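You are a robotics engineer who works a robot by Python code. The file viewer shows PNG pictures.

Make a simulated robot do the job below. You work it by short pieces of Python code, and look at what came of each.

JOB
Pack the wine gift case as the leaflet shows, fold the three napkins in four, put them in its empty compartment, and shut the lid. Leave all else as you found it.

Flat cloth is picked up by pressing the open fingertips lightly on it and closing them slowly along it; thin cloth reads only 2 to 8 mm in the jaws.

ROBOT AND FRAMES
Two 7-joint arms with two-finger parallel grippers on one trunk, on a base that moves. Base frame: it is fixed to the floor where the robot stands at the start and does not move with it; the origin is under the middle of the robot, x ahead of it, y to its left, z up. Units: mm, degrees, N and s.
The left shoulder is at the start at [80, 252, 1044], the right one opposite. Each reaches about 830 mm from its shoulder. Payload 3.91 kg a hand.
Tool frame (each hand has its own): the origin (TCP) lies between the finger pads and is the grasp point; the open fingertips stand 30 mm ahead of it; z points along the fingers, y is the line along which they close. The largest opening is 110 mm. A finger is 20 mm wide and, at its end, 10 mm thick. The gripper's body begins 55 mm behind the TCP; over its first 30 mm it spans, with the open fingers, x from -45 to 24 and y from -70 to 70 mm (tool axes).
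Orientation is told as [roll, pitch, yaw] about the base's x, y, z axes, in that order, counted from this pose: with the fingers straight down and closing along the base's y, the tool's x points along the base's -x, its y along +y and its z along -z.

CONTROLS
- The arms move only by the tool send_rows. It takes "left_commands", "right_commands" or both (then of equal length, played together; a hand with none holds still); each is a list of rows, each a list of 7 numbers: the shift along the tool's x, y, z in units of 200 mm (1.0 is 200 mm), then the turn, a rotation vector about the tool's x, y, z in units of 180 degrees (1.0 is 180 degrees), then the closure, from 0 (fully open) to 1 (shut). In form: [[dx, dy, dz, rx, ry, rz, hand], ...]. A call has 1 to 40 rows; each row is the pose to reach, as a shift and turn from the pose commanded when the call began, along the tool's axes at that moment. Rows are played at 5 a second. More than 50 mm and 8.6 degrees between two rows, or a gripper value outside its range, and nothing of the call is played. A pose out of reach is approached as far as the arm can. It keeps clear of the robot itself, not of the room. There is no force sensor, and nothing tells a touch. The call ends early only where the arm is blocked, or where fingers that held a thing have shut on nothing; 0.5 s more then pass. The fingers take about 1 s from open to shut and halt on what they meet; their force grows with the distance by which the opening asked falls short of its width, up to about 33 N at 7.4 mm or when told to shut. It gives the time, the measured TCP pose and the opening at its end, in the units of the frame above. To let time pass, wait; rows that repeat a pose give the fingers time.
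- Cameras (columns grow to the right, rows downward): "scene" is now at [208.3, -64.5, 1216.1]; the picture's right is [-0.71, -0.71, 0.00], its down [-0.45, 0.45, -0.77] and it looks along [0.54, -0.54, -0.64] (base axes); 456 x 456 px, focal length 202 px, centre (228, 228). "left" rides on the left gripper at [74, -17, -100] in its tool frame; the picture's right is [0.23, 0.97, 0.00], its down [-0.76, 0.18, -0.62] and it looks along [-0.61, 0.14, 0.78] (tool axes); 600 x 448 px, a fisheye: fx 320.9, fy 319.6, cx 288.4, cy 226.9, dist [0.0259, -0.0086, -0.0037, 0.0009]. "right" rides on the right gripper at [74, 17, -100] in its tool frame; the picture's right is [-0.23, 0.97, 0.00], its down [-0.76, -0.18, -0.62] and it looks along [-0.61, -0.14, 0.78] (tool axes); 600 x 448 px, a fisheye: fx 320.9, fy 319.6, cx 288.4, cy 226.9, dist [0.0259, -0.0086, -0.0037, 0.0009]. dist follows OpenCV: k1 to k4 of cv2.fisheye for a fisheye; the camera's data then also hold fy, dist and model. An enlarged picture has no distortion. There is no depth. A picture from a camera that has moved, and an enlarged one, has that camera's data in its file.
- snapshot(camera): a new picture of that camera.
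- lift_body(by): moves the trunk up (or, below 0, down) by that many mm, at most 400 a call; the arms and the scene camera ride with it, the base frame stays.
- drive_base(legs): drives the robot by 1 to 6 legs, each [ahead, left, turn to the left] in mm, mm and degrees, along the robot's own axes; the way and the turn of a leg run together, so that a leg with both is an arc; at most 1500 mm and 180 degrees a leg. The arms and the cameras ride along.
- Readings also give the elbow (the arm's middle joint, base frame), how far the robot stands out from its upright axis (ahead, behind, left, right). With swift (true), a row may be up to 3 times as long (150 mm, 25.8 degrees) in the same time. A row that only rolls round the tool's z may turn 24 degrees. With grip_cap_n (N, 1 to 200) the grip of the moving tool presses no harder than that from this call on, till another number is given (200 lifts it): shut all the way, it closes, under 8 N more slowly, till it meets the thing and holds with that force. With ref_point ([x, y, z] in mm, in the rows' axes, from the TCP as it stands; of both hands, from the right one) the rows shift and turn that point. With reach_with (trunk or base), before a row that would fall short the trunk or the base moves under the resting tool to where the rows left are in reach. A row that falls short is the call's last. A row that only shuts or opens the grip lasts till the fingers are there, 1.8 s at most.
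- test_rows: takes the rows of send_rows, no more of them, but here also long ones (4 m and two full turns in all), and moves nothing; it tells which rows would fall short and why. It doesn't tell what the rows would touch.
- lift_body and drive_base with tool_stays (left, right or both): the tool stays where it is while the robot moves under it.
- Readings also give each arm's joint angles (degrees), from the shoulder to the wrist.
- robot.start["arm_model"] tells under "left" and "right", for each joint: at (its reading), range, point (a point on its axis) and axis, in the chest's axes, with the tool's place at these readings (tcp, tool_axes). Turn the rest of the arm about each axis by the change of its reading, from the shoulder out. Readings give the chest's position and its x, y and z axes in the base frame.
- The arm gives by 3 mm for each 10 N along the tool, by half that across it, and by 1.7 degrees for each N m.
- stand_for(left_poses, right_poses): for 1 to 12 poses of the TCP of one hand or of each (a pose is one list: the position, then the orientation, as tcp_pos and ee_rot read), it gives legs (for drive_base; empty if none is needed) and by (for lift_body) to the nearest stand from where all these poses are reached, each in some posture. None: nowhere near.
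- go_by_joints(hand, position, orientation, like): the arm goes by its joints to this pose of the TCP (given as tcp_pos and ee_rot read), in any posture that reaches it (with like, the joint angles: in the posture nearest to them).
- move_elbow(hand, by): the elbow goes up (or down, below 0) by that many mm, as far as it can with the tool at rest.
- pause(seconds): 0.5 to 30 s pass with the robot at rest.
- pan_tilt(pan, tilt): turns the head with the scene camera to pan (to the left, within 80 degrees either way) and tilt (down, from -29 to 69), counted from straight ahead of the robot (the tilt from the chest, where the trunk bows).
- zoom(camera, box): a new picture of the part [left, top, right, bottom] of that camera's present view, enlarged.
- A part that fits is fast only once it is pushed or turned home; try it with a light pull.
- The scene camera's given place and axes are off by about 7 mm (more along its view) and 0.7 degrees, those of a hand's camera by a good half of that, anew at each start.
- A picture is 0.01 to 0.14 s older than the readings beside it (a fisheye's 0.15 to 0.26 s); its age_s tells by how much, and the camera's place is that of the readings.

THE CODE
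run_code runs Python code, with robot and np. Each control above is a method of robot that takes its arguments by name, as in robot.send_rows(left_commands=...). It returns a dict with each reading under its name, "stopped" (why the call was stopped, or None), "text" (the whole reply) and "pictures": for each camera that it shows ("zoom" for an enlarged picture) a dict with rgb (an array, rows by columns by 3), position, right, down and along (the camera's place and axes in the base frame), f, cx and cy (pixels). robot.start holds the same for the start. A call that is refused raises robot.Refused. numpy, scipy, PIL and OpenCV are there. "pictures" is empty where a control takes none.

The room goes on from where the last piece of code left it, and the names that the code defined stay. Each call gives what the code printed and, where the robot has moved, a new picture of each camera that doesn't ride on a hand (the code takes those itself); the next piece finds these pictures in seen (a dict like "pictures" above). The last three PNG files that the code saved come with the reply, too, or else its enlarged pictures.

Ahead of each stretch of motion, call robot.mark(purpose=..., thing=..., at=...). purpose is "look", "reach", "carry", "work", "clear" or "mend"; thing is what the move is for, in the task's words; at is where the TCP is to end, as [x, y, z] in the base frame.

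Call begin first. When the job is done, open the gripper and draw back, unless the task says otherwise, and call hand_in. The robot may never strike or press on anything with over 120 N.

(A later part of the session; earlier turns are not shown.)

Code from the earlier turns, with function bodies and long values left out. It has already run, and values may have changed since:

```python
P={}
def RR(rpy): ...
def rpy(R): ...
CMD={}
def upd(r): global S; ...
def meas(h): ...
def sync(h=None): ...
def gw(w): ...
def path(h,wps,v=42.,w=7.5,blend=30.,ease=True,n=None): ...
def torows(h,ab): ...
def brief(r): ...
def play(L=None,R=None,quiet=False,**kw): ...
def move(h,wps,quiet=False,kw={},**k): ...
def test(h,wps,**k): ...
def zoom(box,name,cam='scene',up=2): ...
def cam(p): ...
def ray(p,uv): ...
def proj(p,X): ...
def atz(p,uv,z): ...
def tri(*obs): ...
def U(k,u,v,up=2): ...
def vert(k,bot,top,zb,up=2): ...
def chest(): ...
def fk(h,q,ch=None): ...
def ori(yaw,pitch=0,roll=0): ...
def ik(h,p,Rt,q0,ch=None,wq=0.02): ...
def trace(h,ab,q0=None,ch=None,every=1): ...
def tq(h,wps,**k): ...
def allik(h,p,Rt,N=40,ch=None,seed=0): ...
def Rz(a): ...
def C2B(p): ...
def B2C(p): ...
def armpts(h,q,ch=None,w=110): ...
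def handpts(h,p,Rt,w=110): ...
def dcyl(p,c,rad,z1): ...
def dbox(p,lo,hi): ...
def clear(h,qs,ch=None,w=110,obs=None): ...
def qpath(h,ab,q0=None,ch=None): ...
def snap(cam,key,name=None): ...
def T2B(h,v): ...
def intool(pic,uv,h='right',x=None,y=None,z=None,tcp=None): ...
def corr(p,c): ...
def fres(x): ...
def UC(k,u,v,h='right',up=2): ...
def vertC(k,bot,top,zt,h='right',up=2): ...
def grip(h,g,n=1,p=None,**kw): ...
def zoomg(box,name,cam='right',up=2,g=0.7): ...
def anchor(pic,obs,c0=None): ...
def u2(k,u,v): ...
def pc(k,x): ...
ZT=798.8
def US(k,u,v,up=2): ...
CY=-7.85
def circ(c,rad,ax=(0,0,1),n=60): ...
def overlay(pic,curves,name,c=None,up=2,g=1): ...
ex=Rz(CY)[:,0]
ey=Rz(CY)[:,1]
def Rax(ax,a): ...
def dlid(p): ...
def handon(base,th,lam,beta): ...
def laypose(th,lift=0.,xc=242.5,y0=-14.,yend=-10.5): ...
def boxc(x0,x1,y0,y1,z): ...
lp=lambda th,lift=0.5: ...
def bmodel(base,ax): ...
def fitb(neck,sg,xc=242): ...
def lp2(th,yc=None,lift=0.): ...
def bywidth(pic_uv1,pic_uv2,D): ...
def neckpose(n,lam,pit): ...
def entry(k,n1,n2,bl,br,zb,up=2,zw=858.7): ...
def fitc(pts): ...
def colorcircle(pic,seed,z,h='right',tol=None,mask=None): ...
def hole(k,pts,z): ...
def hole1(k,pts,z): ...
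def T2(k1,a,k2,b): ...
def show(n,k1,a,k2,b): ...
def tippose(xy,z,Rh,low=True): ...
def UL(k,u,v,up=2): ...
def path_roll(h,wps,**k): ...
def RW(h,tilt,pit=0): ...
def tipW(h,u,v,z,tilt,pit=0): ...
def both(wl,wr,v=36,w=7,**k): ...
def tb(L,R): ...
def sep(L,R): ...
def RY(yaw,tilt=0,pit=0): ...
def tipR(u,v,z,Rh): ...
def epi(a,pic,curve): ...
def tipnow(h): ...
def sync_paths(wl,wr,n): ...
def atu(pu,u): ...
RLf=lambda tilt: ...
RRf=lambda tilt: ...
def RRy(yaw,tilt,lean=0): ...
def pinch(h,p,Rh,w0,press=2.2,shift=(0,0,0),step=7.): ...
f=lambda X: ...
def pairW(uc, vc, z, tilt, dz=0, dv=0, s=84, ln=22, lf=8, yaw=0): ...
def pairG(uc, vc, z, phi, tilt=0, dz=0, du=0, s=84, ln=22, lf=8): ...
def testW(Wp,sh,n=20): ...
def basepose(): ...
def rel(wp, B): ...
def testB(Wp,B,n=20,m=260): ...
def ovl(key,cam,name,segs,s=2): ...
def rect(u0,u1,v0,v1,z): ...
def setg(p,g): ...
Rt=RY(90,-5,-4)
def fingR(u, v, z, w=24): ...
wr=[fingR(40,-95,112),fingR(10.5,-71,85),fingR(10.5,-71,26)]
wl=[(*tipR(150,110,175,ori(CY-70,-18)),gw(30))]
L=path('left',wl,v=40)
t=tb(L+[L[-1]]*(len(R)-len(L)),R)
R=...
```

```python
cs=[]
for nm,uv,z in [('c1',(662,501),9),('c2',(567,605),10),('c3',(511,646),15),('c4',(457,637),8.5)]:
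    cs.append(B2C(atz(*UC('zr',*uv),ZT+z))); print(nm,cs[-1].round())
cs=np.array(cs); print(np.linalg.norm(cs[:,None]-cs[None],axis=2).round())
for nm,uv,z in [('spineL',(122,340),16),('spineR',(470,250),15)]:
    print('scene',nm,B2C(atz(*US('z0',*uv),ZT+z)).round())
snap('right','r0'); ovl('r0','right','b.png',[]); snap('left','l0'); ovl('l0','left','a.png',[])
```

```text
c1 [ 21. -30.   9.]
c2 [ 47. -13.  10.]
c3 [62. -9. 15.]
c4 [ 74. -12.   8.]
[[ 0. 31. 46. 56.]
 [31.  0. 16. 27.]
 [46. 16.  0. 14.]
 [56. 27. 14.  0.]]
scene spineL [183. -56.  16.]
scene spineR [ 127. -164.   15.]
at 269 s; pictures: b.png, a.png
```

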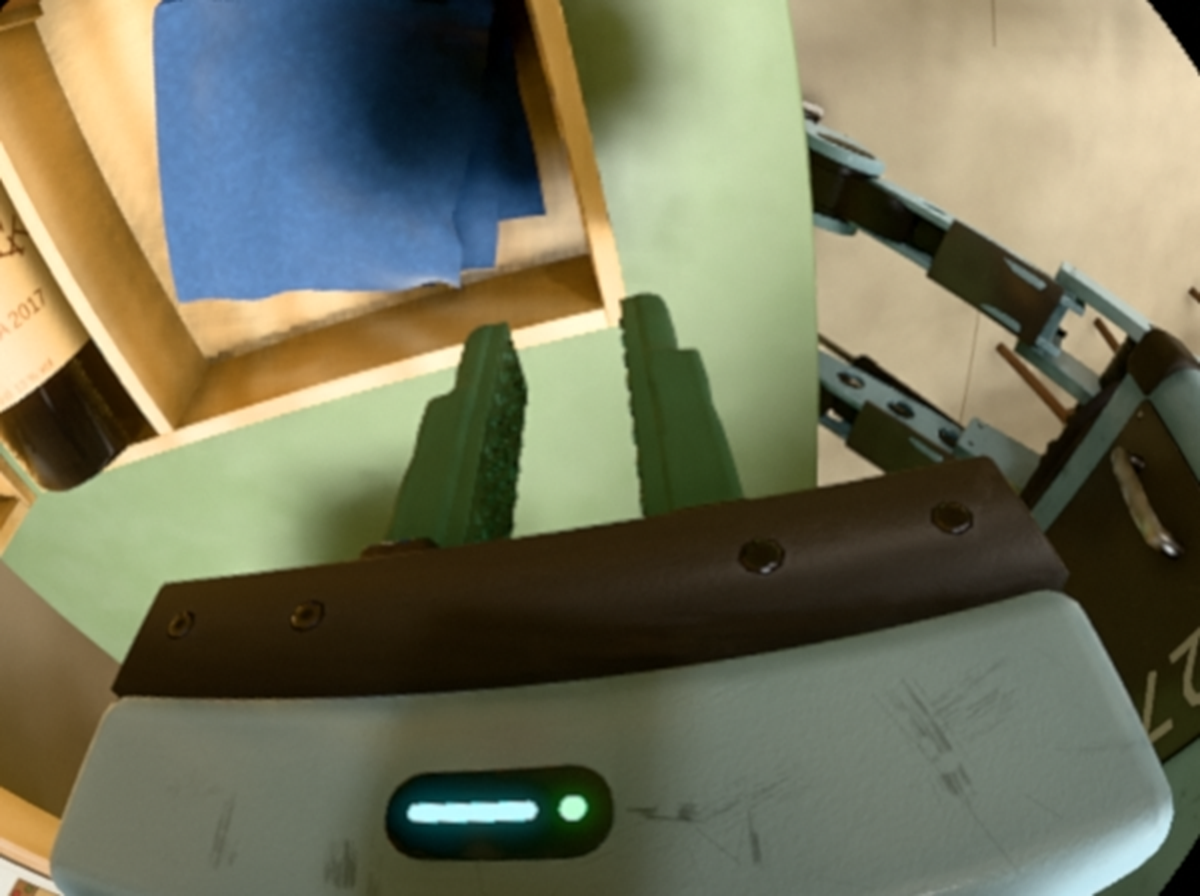

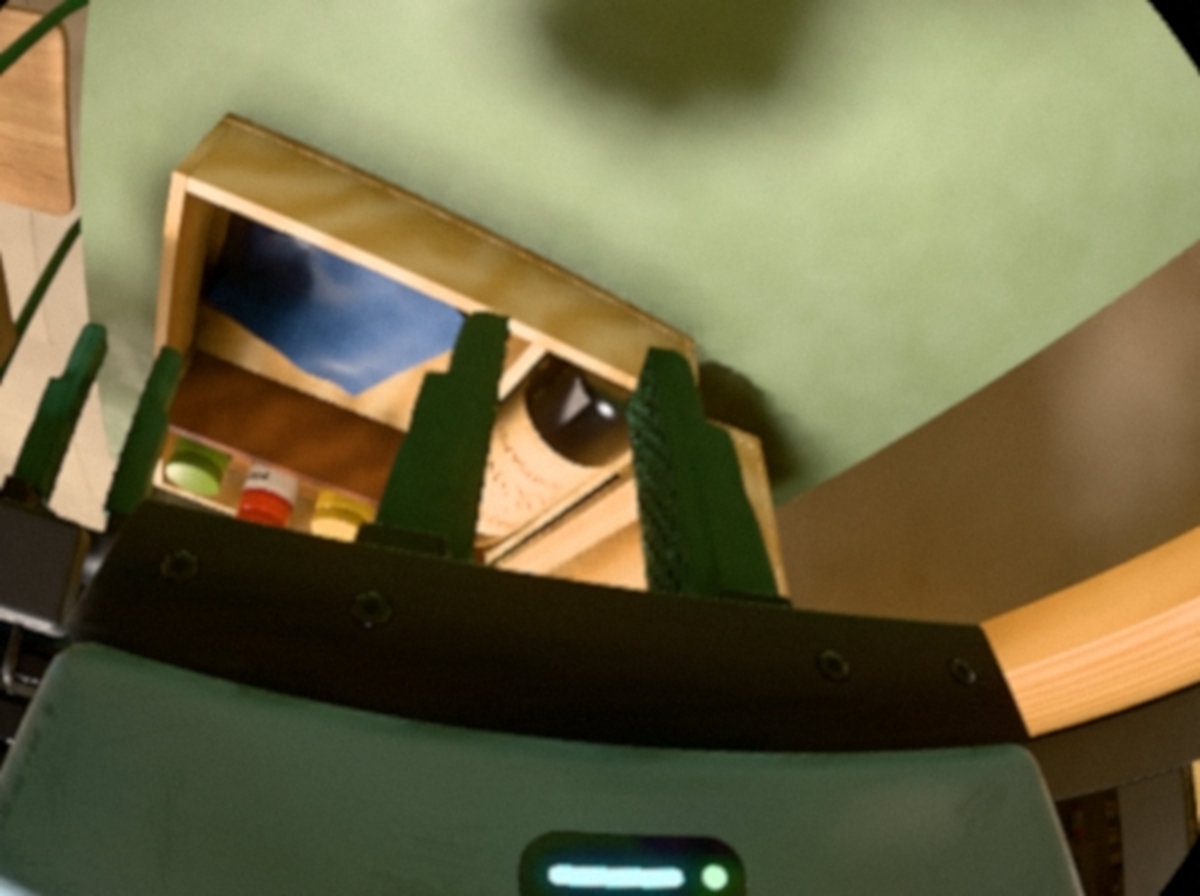

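```python
ks=list(P.keys()); print(ks)
for k in ks:
    if k[0] in 'gh' and 'tcp' in P[k] and (k[0]=='g' or int(k[1:])>44):
        p,Rm=P[k]['tcp'][:2]; print(k,B2C(p+Rm[:,2]*30).round(),'z',Rm[:,2].round(2),'x',Rm[:,0].round(2),rpy(Rm).round())
```

```text
['s0', 'z0', 's1', 'z1', 'z2', 'z3', 's2', 'z4', 'z5', 'l1', 'l2', 'l3', 'r1', 'r2', 'r3', 'L0', 'R0', 'L1', 'r4', 'r5', 't1', 't2', 't3', 'n1', 'n2', 's3', 'c1', 'c2', 'c3', 'r6', 'r7', 's4', 'd1', 'd2', 'd3', 'R1', 'R2', 'h1', 'h2', 'h3', 'R3', 'h4', 'R4', 'h5', 'R5', 'h6', 'R6', 'h7', 'R7', 'h8', 'h9', 'e1', 'h10', 'e2', 'h11', 'e3', 'e4', 'e5', 'R8', 'h12', 'e6', 'h13', 'e7', 'h14', 'e8', 'h15', 'e9', 'h16', 'e10', 'h17', 'h18', 'h19', 'h20', 'e11', 'h21', 'e12', 'h22', 'h23', 'h24', 'e13', 'h25', 'e14', 'h26', 'e15', 'e16', 'e17', 'R9', 'e18', 'h27', 'h28', 'R10', 'h29', 'h30', 'h31', 'R11', 'h32', 'e19', 'h33', 'h34', 'e20', 'h35', 'e21', 'h36', 'h37', 'h38', 'h39', 'h40', 'h41', 'h42', 'n3', 'n4', 'n5', 'L2', 'n6', 'n7', 'g1', 'g2', 'g3', 'g4', 'n8', 'g5', 'g6', 'n9', 'R12', 'g7', 'g8', 'g9', 'n10', 'n11', 'g10', 'g11', 'n12', 'g12', 'g13', 'n13', 'g14', 'g15', 'n14', 'g16', 'n15', 'g17', 'n16', 'g18', 'n17', 'g19', 'g20', 'n18', 'g21', 'n19', 'g22', 'g23', 'n20', 'g24', 'n21', 'g25', 'n22', 'g26', 'n23', 'g27', 'g28', 'l0', 'r0', 'zl', 'zr', 'zl2', 'zl0', 'zl1']
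g1 [314. 303.  62.] z [ 0.3  0.1 -0.9] x [-0.9 -0.2 -0.3] [ -0. -20.  10.]
g2 [312. 301.   4.] z [ 0.3  0.1 -0.9] x [-0.9 -0.2 -0.3] [ -0. -20.  15.]
g3 [310. 302.   4.] z [ 0.3  0.1 -0.9] x [-0.9 -0.2 -0.3] [ -0. -20.  15.]
g4 [274. 320.  76.] z [ 0.3  0.1 -0.9] x [-0.9 -0.2 -0.3] [  0. -20.  15.]
g5 [252. 403.  68.] z [ 0.2 -0.2 -0.9] x [-0.7  0.7 -0.3] [  0. -20. -45.]
g6 [322. 150. 108.] z [ 0.4 -0.1 -0.9] x [-0.9  0.2 -0.4] [  0. -22. -10.]
g7 [252. 403.  68.] z [ 0.2 -0.2 -0.9] x [-0.7  0.7 -0.3] [  0. -20. -45.]
g8 [338. 272.  24.] z [-0. -0. -1.] x [ 0.4 -0.9  0. ] [  0.   0. 115.]
g9 [338. 271.   5.] z [ 0.  0. -1.] x [ 0.4 -0.9 -0. ] [ -0.  -0. 115.]
g10 [235. 265. 270.] z [ 0.4 -0.1 -0.9] x [ 0.1  1.  -0. ] [ 25.   0. -98.]
g11 [235.  80. 270.] z [ 0.4 -0.1 -0.9] x [-0.1 -1.   0. ] [-25.   0.  82.]
g12 [231. 325. 200.] z [-0.1 -0.8 -0.6] x [ 0.1  0.6 -0.8] [ -0. -55. -98.]
g13 [231. 325. 200.] z [-0.1 -0.8 -0.6] x [ 0.1  0.6 -0.8] [ -0. -55. -98.]
g14 [235. 125. 345.] z [ 0.5 -0.1 -0.9] x [-0.1 -1.  -0. ] [-28.  -0.  82.]
g15 [235. 125. 345.] z [ 0.5 -0.1 -0.9] x [-0.1 -1.  -0. ] [-28.  -0.  82.]
g16 [170. 285. 185.] z [ 0.3 -0.8 -0.5] x [-0.2  0.5 -0.8] [ -0. -58. -69.]
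g17 [222. 209. 186.] z [ 0.3 -0.8 -0.5] x [-0.2  0.5 -0.9] [ -0. -60. -66.]
g18 [234. 174. 165.] z [ 0.3 -0.8 -0.5] x [-0.2  0.5 -0.9] [ -0. -60. -66.]
g19 [238. 268. 285.] z [ 0.3 -0.3 -0.9] x [ 0.2  0.9 -0.2] [  23.  -14. -104.]
g20 [238.  72. 286.] z [ 0.4 -0.  -0.9] x [0.7 0.6 0.3] [  16.   15. -139.]
g21 [295. 285. 101.] z [ 0.3 -0.3 -0.9] x [ 0.2  0.9 -0.2] [  18.  -14. -103.]
g22 [180. 269.  16.] z [ 0.5 -0.3 -0.8] x [ 0.3  0.9 -0.2] [  37.  -12. -107.]
g23 [185.  74.  16.] z [ 0.6 -0.1 -0.8] x [0.7 0.6 0.4] [  27.   24. -135.]
g24 [180. 269.  16.] z [ 0.5 -0.3 -0.8] x [ 0.3  0.9 -0.2] [  37.  -12. -107.]
g25 [ 68. 291. 259.] z [ 0.1 -0.3 -1. ] x [ 0.2  0.9 -0.2] [   8.  -15. -100.]
g26 [353.  93.  18.] z [ 0.  -0.3 -0.9] x [ 1.  -0.1  0.1] [ 20.   4. 173.]
g27 [359.  78.  61.] z [-0.1 -0.4 -0.9] x [-0.1 -0.9  0.4] [ 0. 25. 82.]
g28 [369. 102.  10.] z [-0.1 -0.4 -0.9] x [-0.1 -0.9  0.4] [-0. 22. 82.]
at 269 s; pictures: none, as the robot has not moved
```

```python
for uv in [(662,501),(650,420),(630,300),(605,190),(573,513)]: print('c1 layer',B2C(atz(*UC('zr',*uv),ZT+9)).round(1))
for uv in [(567,605),(573,513),(572,400),(567,280),(563,150)]: print('c2 layer',B2C(atz(*UC('zr',*uv),ZT+10.5)).round(1))
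for uv in [(738,578),(720,470),(480,640),(0,765)]: print('wall foot',B2C(atz(*UC('zr',*uv),ZT+7.5)).round(1))
for uv in [(768,686),(690,330),(0,877)]: print('wall top inner',B2C(atz(*UC('zr',*uv),ZT+60)).round(1))
```

```text
c1 layer [ 20.6 -29.8   9. ]
c1 layer [ 18.8 -46.4   9. ]
c1 layer [ 16.9 -68.5   9. ]
c1 layer [ 16.5 -86.8   9. ]
c1 layer [ 39.8 -32.2   9. ]
c2 layer [ 47.1 -13.3  10.5]
c2 layer [ 39.6 -32.7  10.5]
c2 layer [ 33.  -54.4  10.5]
c2 layer [ 27.5 -74.9  10.5]
c2 layer [ 22.  -94.4  10.5]
wall foot [ 8.2 -7.9  7.5]
wall foot [  6.9 -32.4   7.5]
wall foot [69.4 -9.1  7.5]
wall foot [189.4  -9.1   7.5]
wall top inner [ 8.1 -8.9 60. ]
wall top inner [  8.2 -73.   60. ]
wall top inner [168.2  -9.5  60. ]
at 269 s; pictures: none, as the robot has not moved
```

```python
Rc=ori(CY-8,4)
def tpc(u,v,z,Rh): return tippose(C2B([u,v,0])[:2],ZT+z,Rh)
wr=[(tpc(30,-47,95,Rc),ori(CY+5,4),gw(22)),(tpc(26,-46,66,Rc),Rc,gw(22)),(tpc(25,-45,20,Rc),Rc,gw(22))]
R=path('right',wr,v=30,w=8,blend=12); t=tq('right',wr,v=30,w=8,blend=12); print(len(R),t)
if 'every row' in t:
    robot.mark(purpose='mend',thing='blue napkin',at=list(wr[-1][0]))
    r=play(R=R)
    P['zr']=zoomg([190,70,370,250],'zr.png','right',g=0.7); P['z0']=zoom([205,200,275,270],'z0.png')
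```

```text
16 every row is in reach
t=272.5 stopped=None
 left: [ 683.9 -223.9 1002.4] [  0.3 -18.1 -78.1] w=31.1 q=[114.9  23.8 -74.3 107.6  80.5 -89.8  34.3] elb=[ 762.9  118.1 1105. ]
 right: [ 543.6 -369.5  848.7] [ -0.2   4.  -15.8] w=22.1 q=[ 127.    38.1 -114.6  113.5   92.1  -71.8   58.6] elb=[ 328.2 -549.8 1146.1]
at 272 s; pictures: scene, zr.png, z0.png
```

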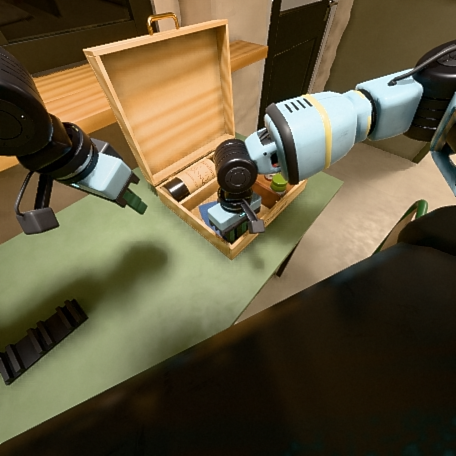

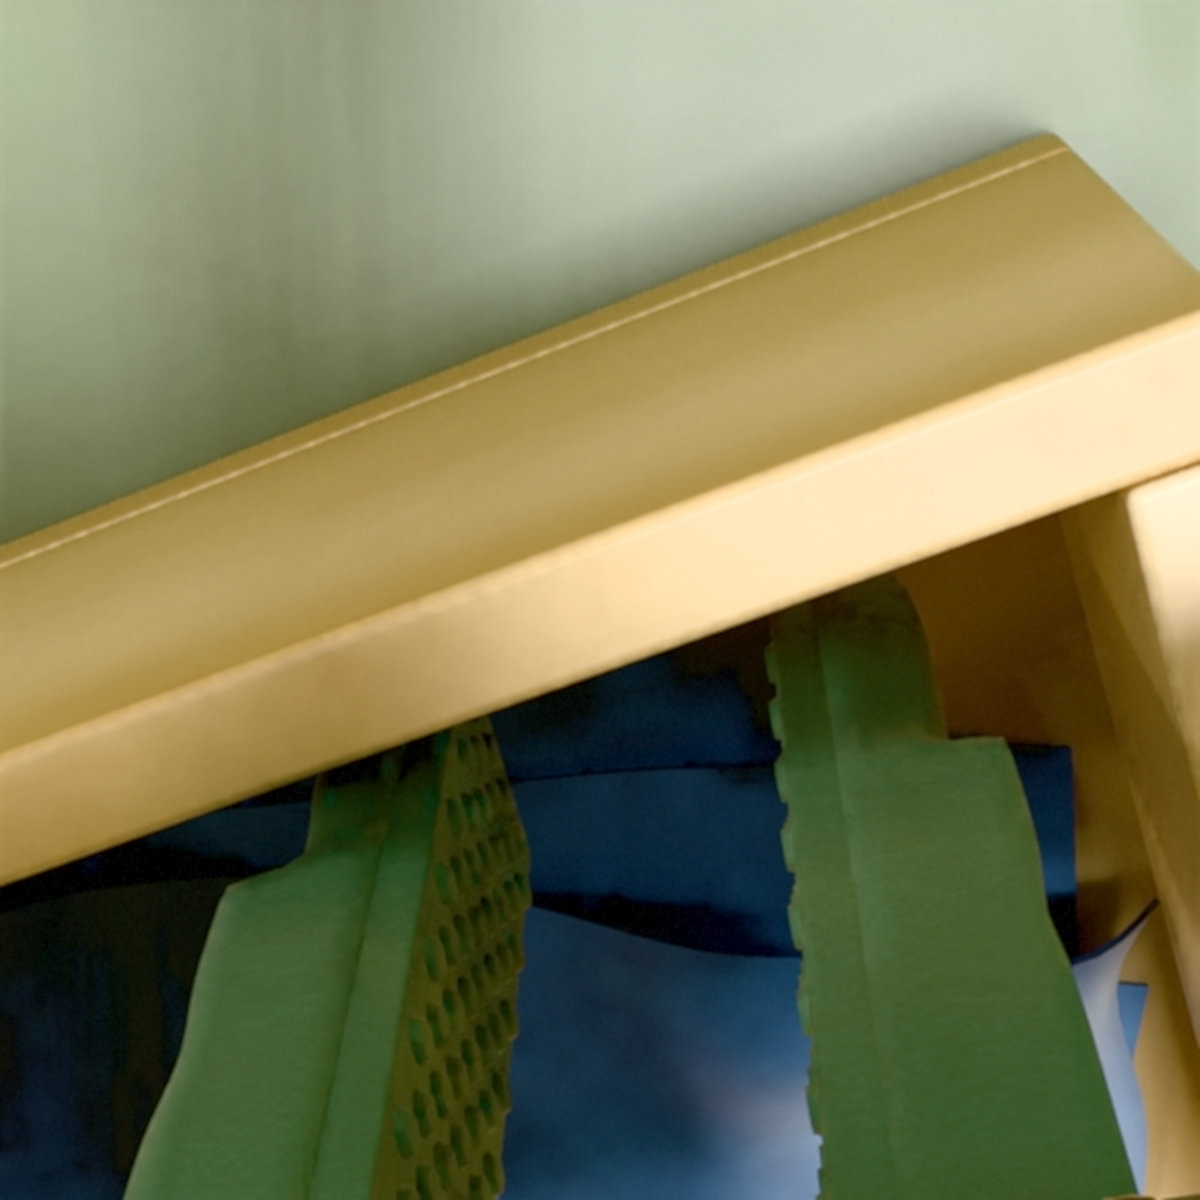

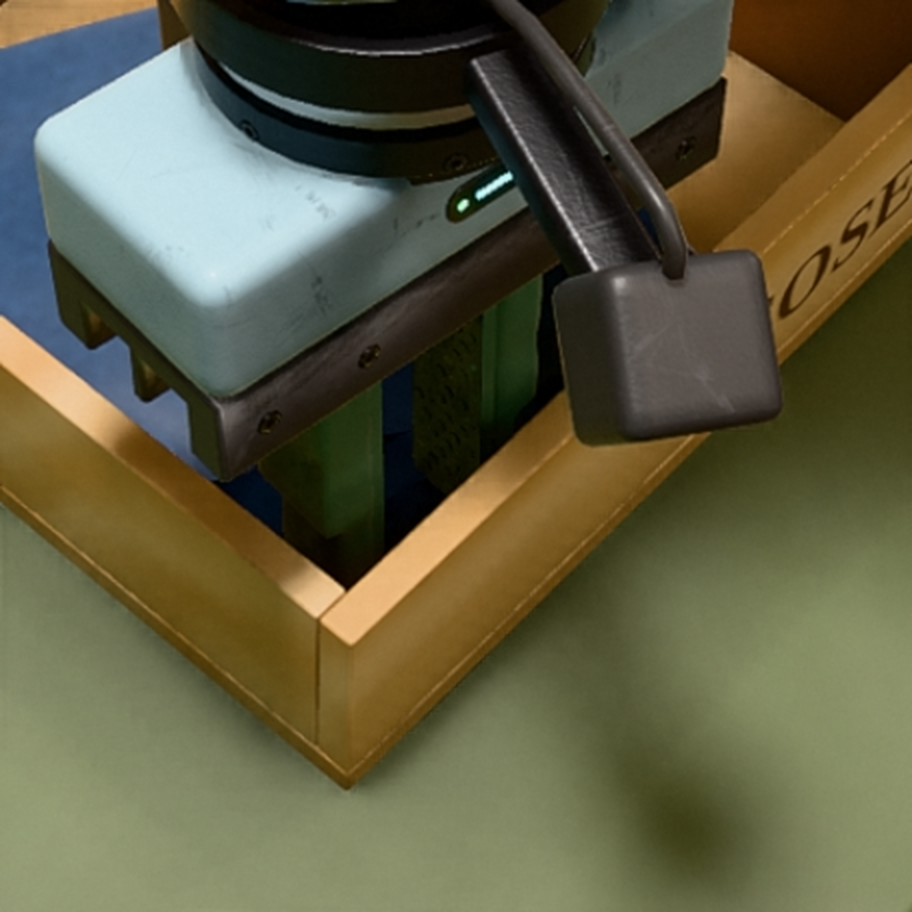

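```python
for uv in [(300,803),(520,778),(775,764),(1070,746)]: print('c2 layer',B2C(atz(*UC('zr',*uv),ZT+10.5)).round(1))
for uv in [(490,716),(1130,495)]: print('wall',B2C(atz(*UC('zr',*uv),ZT+60)).round(1))
pc=tpc(24,-45,9.4,Rc)
robot.mark(purpose='mend',thing='blue napkin',at=list(pc))
r=move('right',[(pc,Rc,gw(22))],v=8,quiet=True); print((meas('right')[0]-pc).round(1))
r=play(R=[(pc-ex*0.7*i+[0,0,.35*(i%2)],Rc,gw(w)) for i,w in enumerate([16,10,0,0])])
P['zr0']=zoomg([240,120,340,220],'zr0.png','right',g=0.45,up=1)
r=move('right',[(tpc(24,-46,24,Rc),Rc,1.0),(tpc(34,-50,48,Rc),Rc,1.0)],v=16)
P['zr']=zoomg([190,70,370,250],'zr.png','right',g=0.55); P['z0']=zoom([205,200,275,270],'z0.png')
```

```text
c2 layer [ 25.7 -77.2  10.5]
c2 layer [ 30.1 -58.2  10.5]
c2 layer [ 36.4 -37.2  10.5]
c2 layer [ 43.4 -13.2  10.5]
wall [  4.5 -45.2  60. ]
wall [ 4.6 -8.6 60. ]
[1.4 0.  2.5]
t=279.4 stopped=None
 left: [ 683.8 -223.7 1002.4] [  0.3 -18.1 -78.1] w=31.1 q=[114.9  23.8 -74.3 107.6  80.5 -89.8  34.3] elb=[ 762.9  118.1 1105. ]
 right: [ 541.8 -369.7  841.1] [ -0.2   3.6 -15.9] w=0.0 q=[ 126.    38.3 -114.9  113.7   90.6  -71.2   59.1] elb=[ 328.1 -550.9 1140.9]
t=280.6 stopped=None
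 left: [ 683.9 -223.9 1002.4] [  0.3 -18.1 -78.1] w=31.1 q=[114.5  23.9 -74.6 107.6  80.3 -89.6  34.3] elb=[ 761.9  118.1 1106.8]
 right: [ 551.9 -375.7  876.9] [ -0.1   3.9 -15.9] w=0.0 q=[ 129.1   38.5 -112.8  112.2   95.3  -74.3   56.4] elb=[ 325.1 -549.9 1160. ]
at 281 s; pictures: scene, zr0.png, zr.png, z0.png
```

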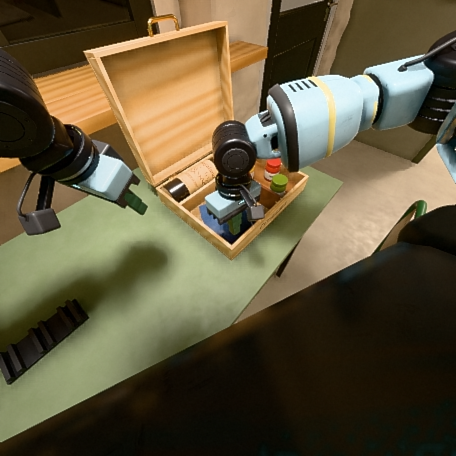

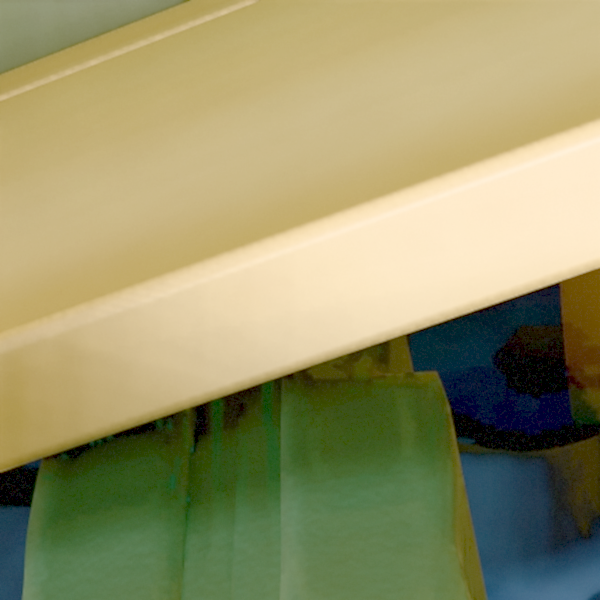

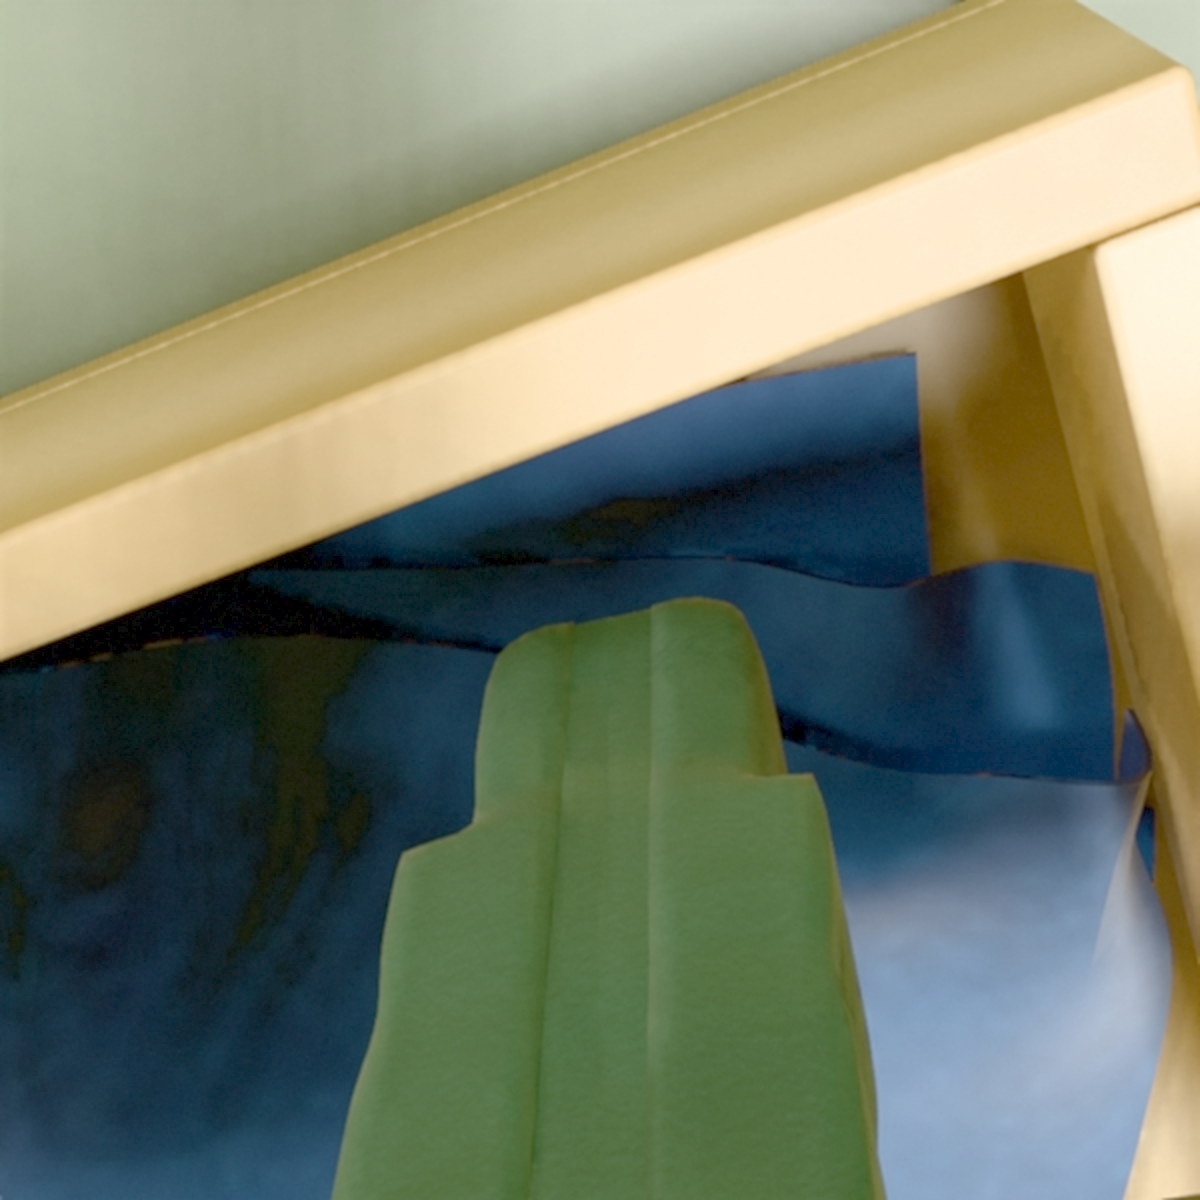

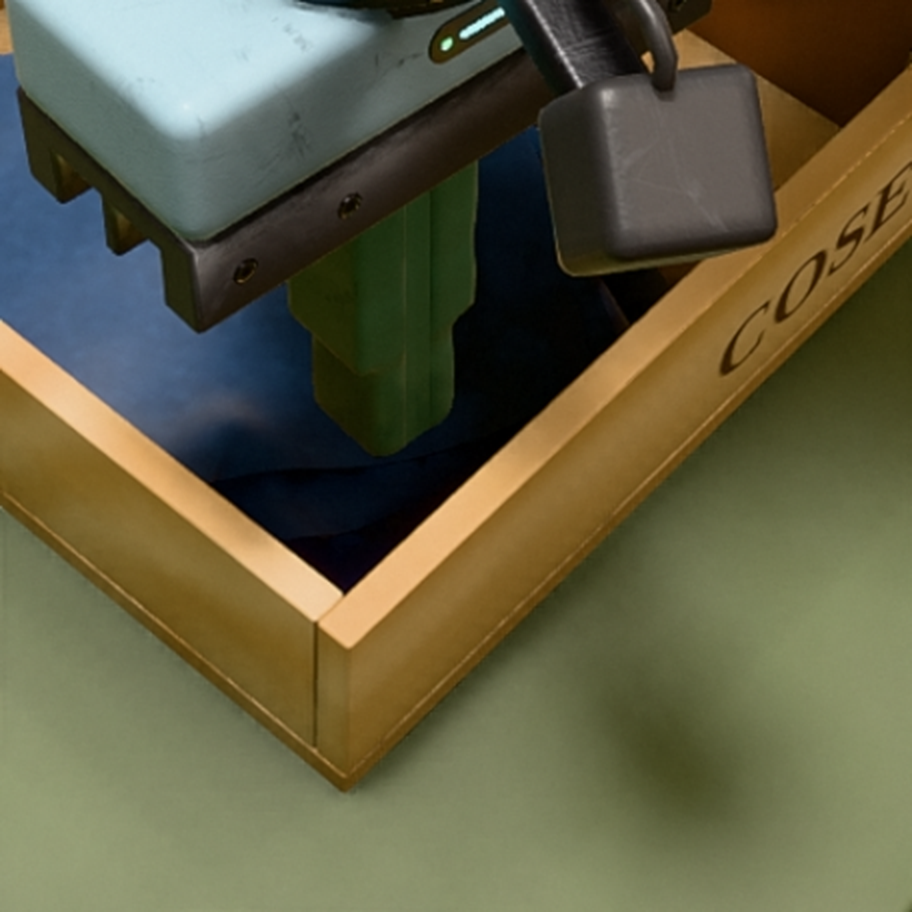

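```python
def pinch2(p,Rh,w0,drift,step=6.):
    ws=list(np.arange(w0-step,7,-step))+[0,0]; d=np.array(drift,float); d=d/np.linalg.norm(d)*1.15
    return [(p+d*(i+1),Rh,gw(w)) for i,w in enumerate(ws)]
Rc=ori(CY-4,0)
pc=tpc(86,-49,12.0,Rc)
robot.mark(purpose='mend',thing='blue napkin',at=list(pc))
r=move('right',[(tpc(80,-49,42,Rc),Rc,gw(36)),(pc,Rc,gw(36))],v=22,blend=12,quiet=True); dz=(meas('right')[0]-pc); print(dz.round(1))
if dz[2]<1.5: 
    pc=pc-[0,0,2.2-max(dz[2],0)]; r=play(R=[(pc,Rc,gw(36))],quiet=True); print((meas('right')[0]-pc).round(1))
r=play(R=pinch2(pc,Rc,36,-ey))
P['zr']=zoomg([190,70,370,250],'zr.png','right',g=0.55,up=1)
```

```text
[0.1 0.1 1.3]
[0.2 0.1 1.9]
t=283.9 stopped=None
 left: [ 683.6 -223.6 1002.5] [  0.3 -18.1 -78.1] w=31.1 q=[114.   24.  -74.9 107.6  80.  -89.2  34.2] elb=[ 762.2  119.  1108.9]
 right: [ 601.3 -386.7  841.8] [  0.1  -0.1 -11.9] w=2.1 q=[ 123.5   33.3 -113.1  101.6   90.6  -69.3   48.9] elb=[ 352.9 -536.9 1139. ]
at 284 s; pictures: scene, zr.png
```

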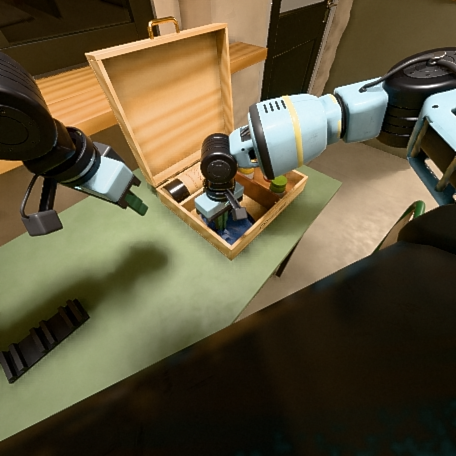

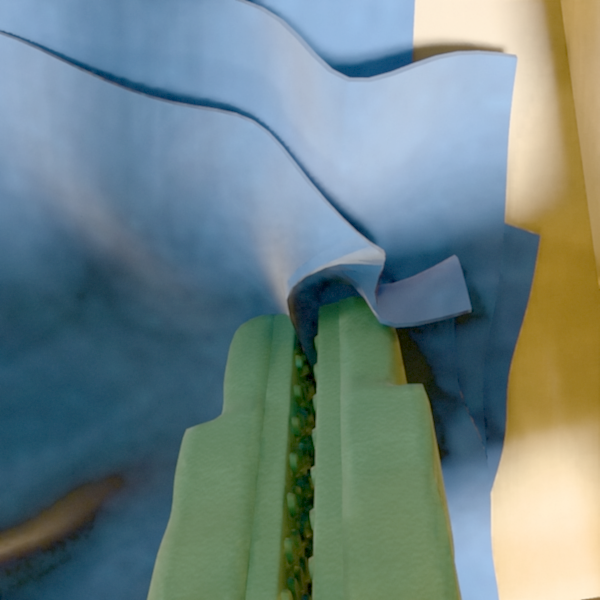

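```python
def pr(u,z,tilt,vl=287,vr=73,ll=15,lr=0): return (*tipR(u,vl,z,RY(-90,tilt,-ll)),1.),(*tipR(u,vr,z,RY(90,tilt,lr)),1.)
seq=[((*tipR(170,330,190,ori(CY-65,-58)),.7),(*tipR(190,130,335,RY(90,25,0)),1.)),
 ((*tipR(200,190,150,ori(CY-60,-60)),.7),(*tipR(190,130,335,RY(90,25,0)),1.)),
 ((*tipR(170,290,340,RY(-90,25,-15)),.7),(*tipR(170,220,150,ori(CY+70,-58)),1.)),
 pr(68,258,8),pr(215,148,20),pr(345,30,25,lr=12),pr(255,92,25,lr=12),pr(158,14,25,lr=12),pairG(195,178,10,0)]
for B in [(249,-80,-15),(235,-80,-15),(240,-60,-20)]:
    for k,(a,b) in enumerate(seq):
        out=[]
        for h,w_ in (('left',a),('right',b)):
            w2=rel(w_,B); rows=torows(h,[w2]); t=robot.test_rows(**{h+'_commands':rows})['text']
            out.append('ok' if 'every row' in t else t[t.find('('):][:150])
        print(B,k,out)
```

```text
(249, -80, -15) 0 ['ok', 'ok']
(249, -80, -15) 1 ['ok', 'ok']
(249, -80, -15) 2 ['ok', 'ok']
(249, -80, -15) 3 ['ok', 'ok']
(249, -80, -15) 4 ['ok', 'ok']
(249, -80, -15) 5 ['ok', 'ok']
(249, -80, -15) 6 ['ok', '(row 1: the arm would meet the other arm; short by 35.0 mm and 20.0 degrees; the last pose is in reach with the trunk moved by -50.0 mm; with reach_wi']
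(249, -80, -15) 7 ['ok', 'ok']
(249, -80, -15) 8 ['ok', '(row 1: the arm would meet the other arm; short by 3.0 mm and 2.0 degrees; the last pose is in reach with the trunk moved by -100.0 mm; with reach_wit']
(235, -80, -15) 0 ['ok', 'ok']
(235, -80, -15) 1 ['ok', 'ok']
(235, -80, -15) 2 ['ok', 'ok']
(235, -80, -15) 3 ['ok', 'ok']
(235, -80, -15) 4 ['ok', 'ok']
(235, -80, -15) 5 ['ok', 'ok']
(235, -80, -15) 6 ['ok', '(row 1: the arm would meet the other arm; short by 41.0 mm and 22.0 degrees; the last pose is in reach with the trunk moved by -100.0 mm; with reach_w']
(235, -80, -15) 7 ['ok', 'ok']
(235, -80, -15) 8 ['ok', 'ok']
(240, -60, -20) 0 ['ok', '(row 1: the arm would meet the other arm; short by 87.0 mm and 21.0 degrees; the last pose is in reach with the trunk moved by -50.0 mm; with reach_wi']
(240, -60, -20) 1 ['ok', '(row 1: the arm would meet the other arm; short by 87.0 mm and 21.0 degrees; the last pose is in reach with the trunk moved by -50.0 mm; with reach_wi']
(240, -60, -20) 2 ['ok', 'ok']
(240, -60, -20) 3 ['ok', 'ok']
(240, -60, -20) 4 ['ok', 'ok']
(240, -60, -20) 5 ['ok', 'ok']
(240, -60, -20) 6 ['ok', '(row 1: the arm would meet the other arm; short by 68.0 mm and 32.0 degrees; the last pose is in reach with the trunk moved by -100.0 mm; with reach_w']
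(240, -60, -20) 7 ['ok', 'ok']
(240, -60, -20) 8 ['ok', '(row 1: the arm would meet the other arm; short by 30.0 mm and 22.0 degrees; the last pose is in reach with the trunk moved by -300.0 mm; with reach_w']
at 284 s; pictures: scene
```

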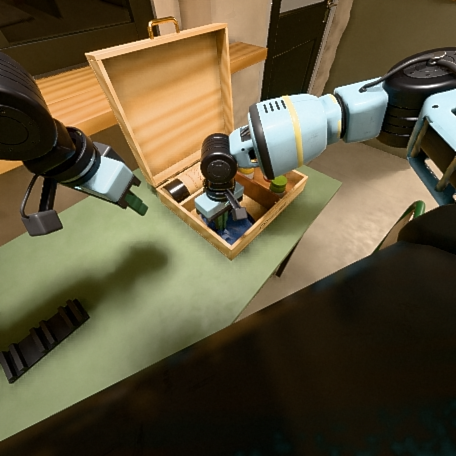

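```python
B2=(242,-80,-16)
tr=rel((*tipR(190,135,335,RY(90,22,0)),1.),B2); tl=rel((*tipR(165,350,185,ori(CY-70,-55)),gw(32)),B2)
wr=[(*tipR(86,-52,110,ori(CY+2,0)),1.),(*tipR(95,-20,270,RY(40,10,0)),1.),tr]
L,R=both([tl],wr,v=40,w=7.5,blend=50); t=tb(L,R); print(len(R),t); clear('right',qpath('right',R),w=5,obs=['lid'])
if 'every row' in t:
    robot.mark(purpose='mend',thing='blue napkin',at=list(tr[0]))
    r=play(L=L,R=R,quiet=True)
    r=robot.drive_base(legs=[[28,-76,14.2]]); upd(r); sync('left'); sync('right'); brief(r); print(basepose(),tipnow('left').round(),tipnow('right').round())
    r=robot.pan_tilt(pan=-10,tilt=55); upd(r)
    snap('left','l0'); snap('right','r0'); ovl('l0','left','a.png',[]); ovl('r0','right','b.png',[]); P['z0']=zoom([130,100,330,300],'z0.png')
```

```text
15 every row is in reach
{'lid': (163, 'body', 10)}
t=289.1 stopped=None
 left: [ 731.2   24.4 1000.9] [  0.1 -54.8 -78.4] w=31.1 q=[ 86.9  82.7 -58.6 131.  106.1 -40.4 -23.3] elb=[ 536.   438.1 1098. ]
 right: [ 719.4 -214.  1161.8] [-22.   -0.2  81.6] w=2.1 q=[150.6  13.7 -90.8  93.1 100.9 -88.1 -17.9] elb=[ 493.  -467.  1295.7]
[247.  -76.1 -16.1] [168. 348. 185.] [192. 133. 335.]
at 291 s; pictures: scene, a.png, b.png, z0.png
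```

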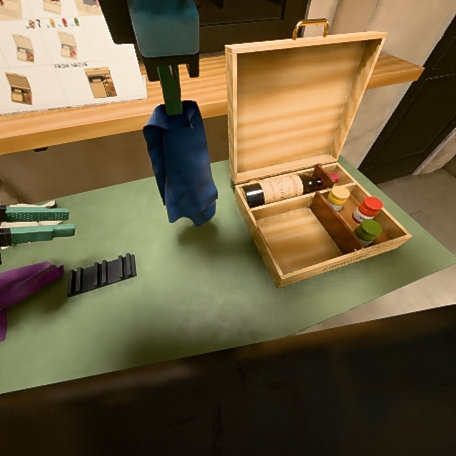

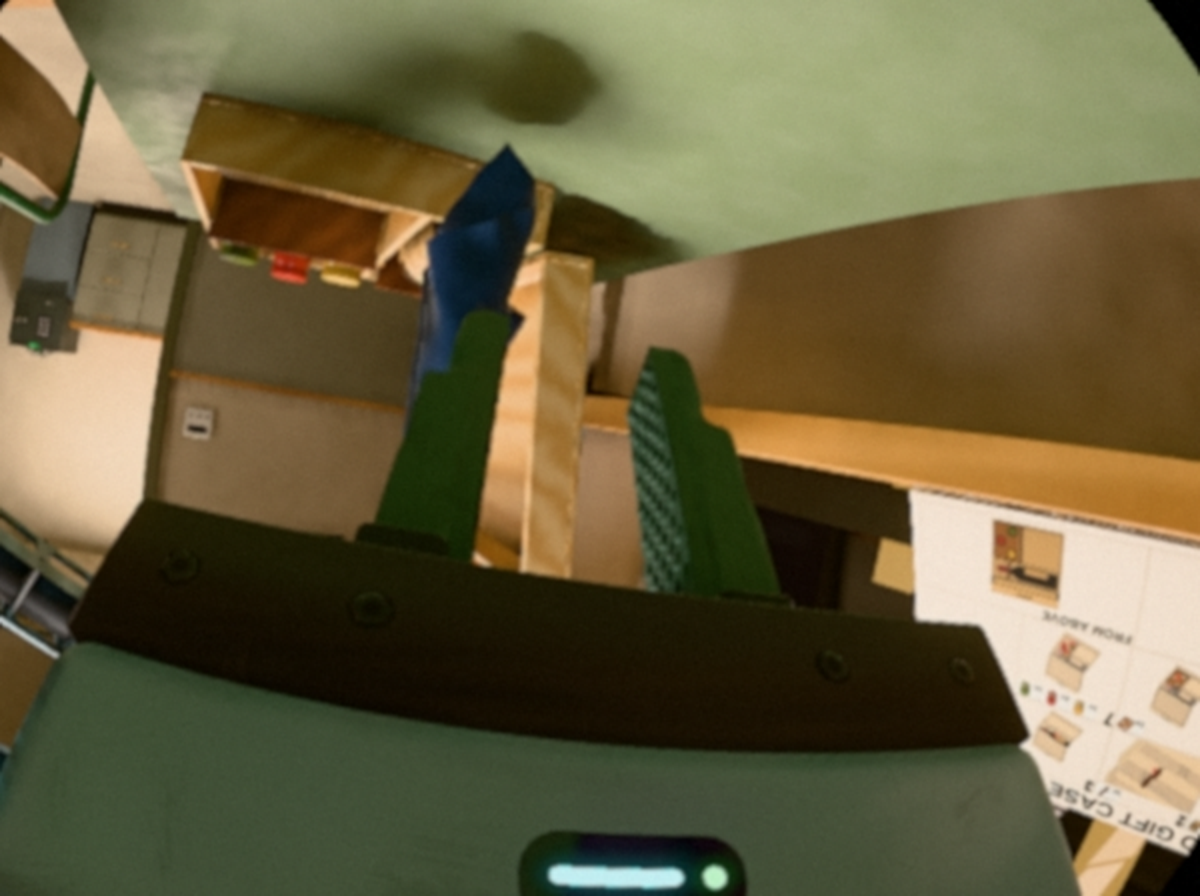

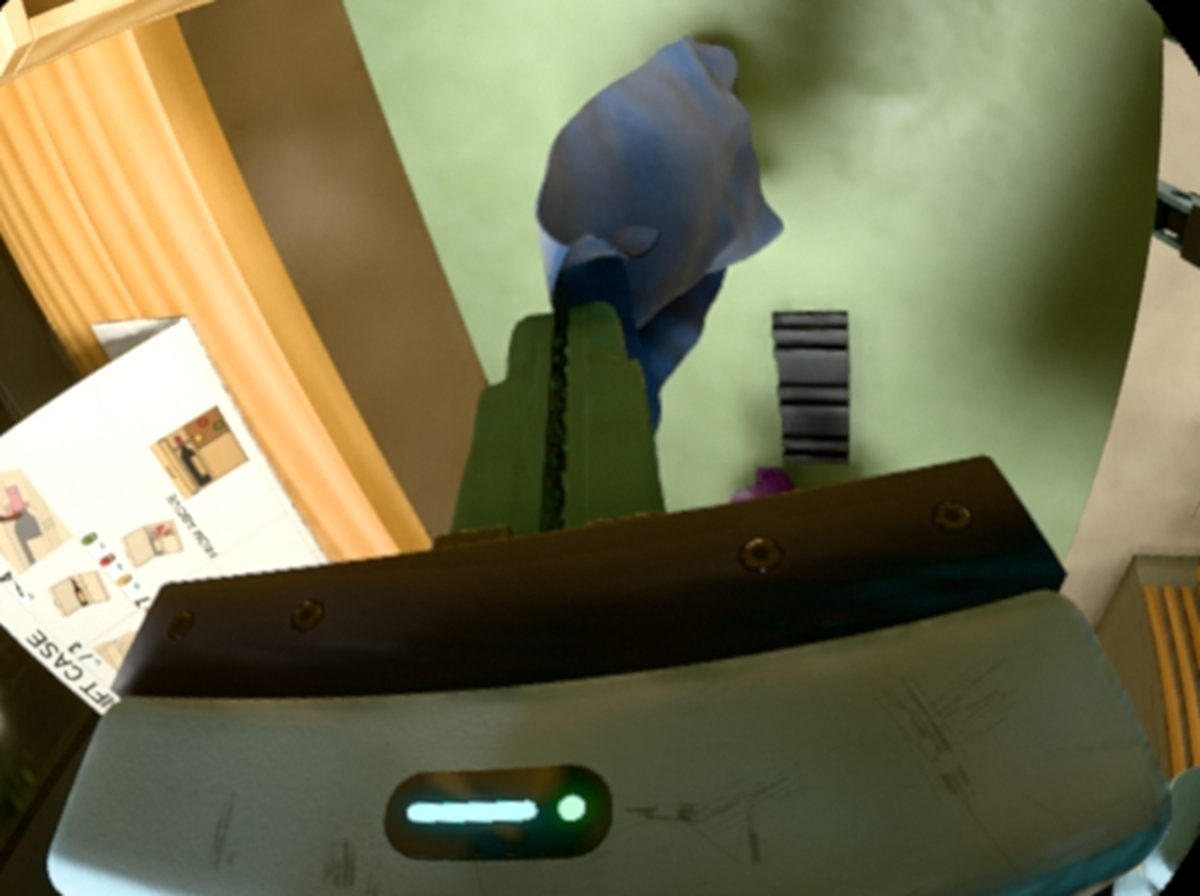

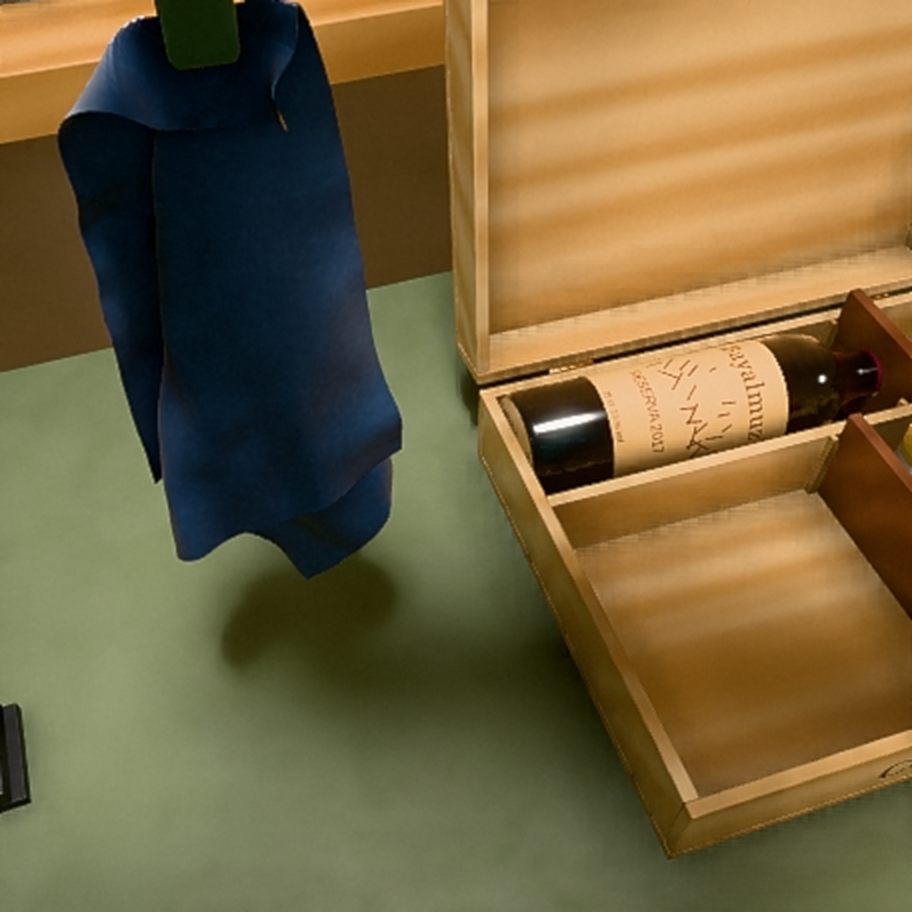

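```python
P['zl']=zoomg([170,60,310,200],'zl.png','left',g=0.55); P['zr']=zoomg([250,10,420,180],'zr.png','right',g=0.7)
P['z1']=zoomg([135,145,225,235],'z1.png','scene',g=0.6)
```

```text
at 291 s; pictures: zl.png, zr.png, z1.png
```

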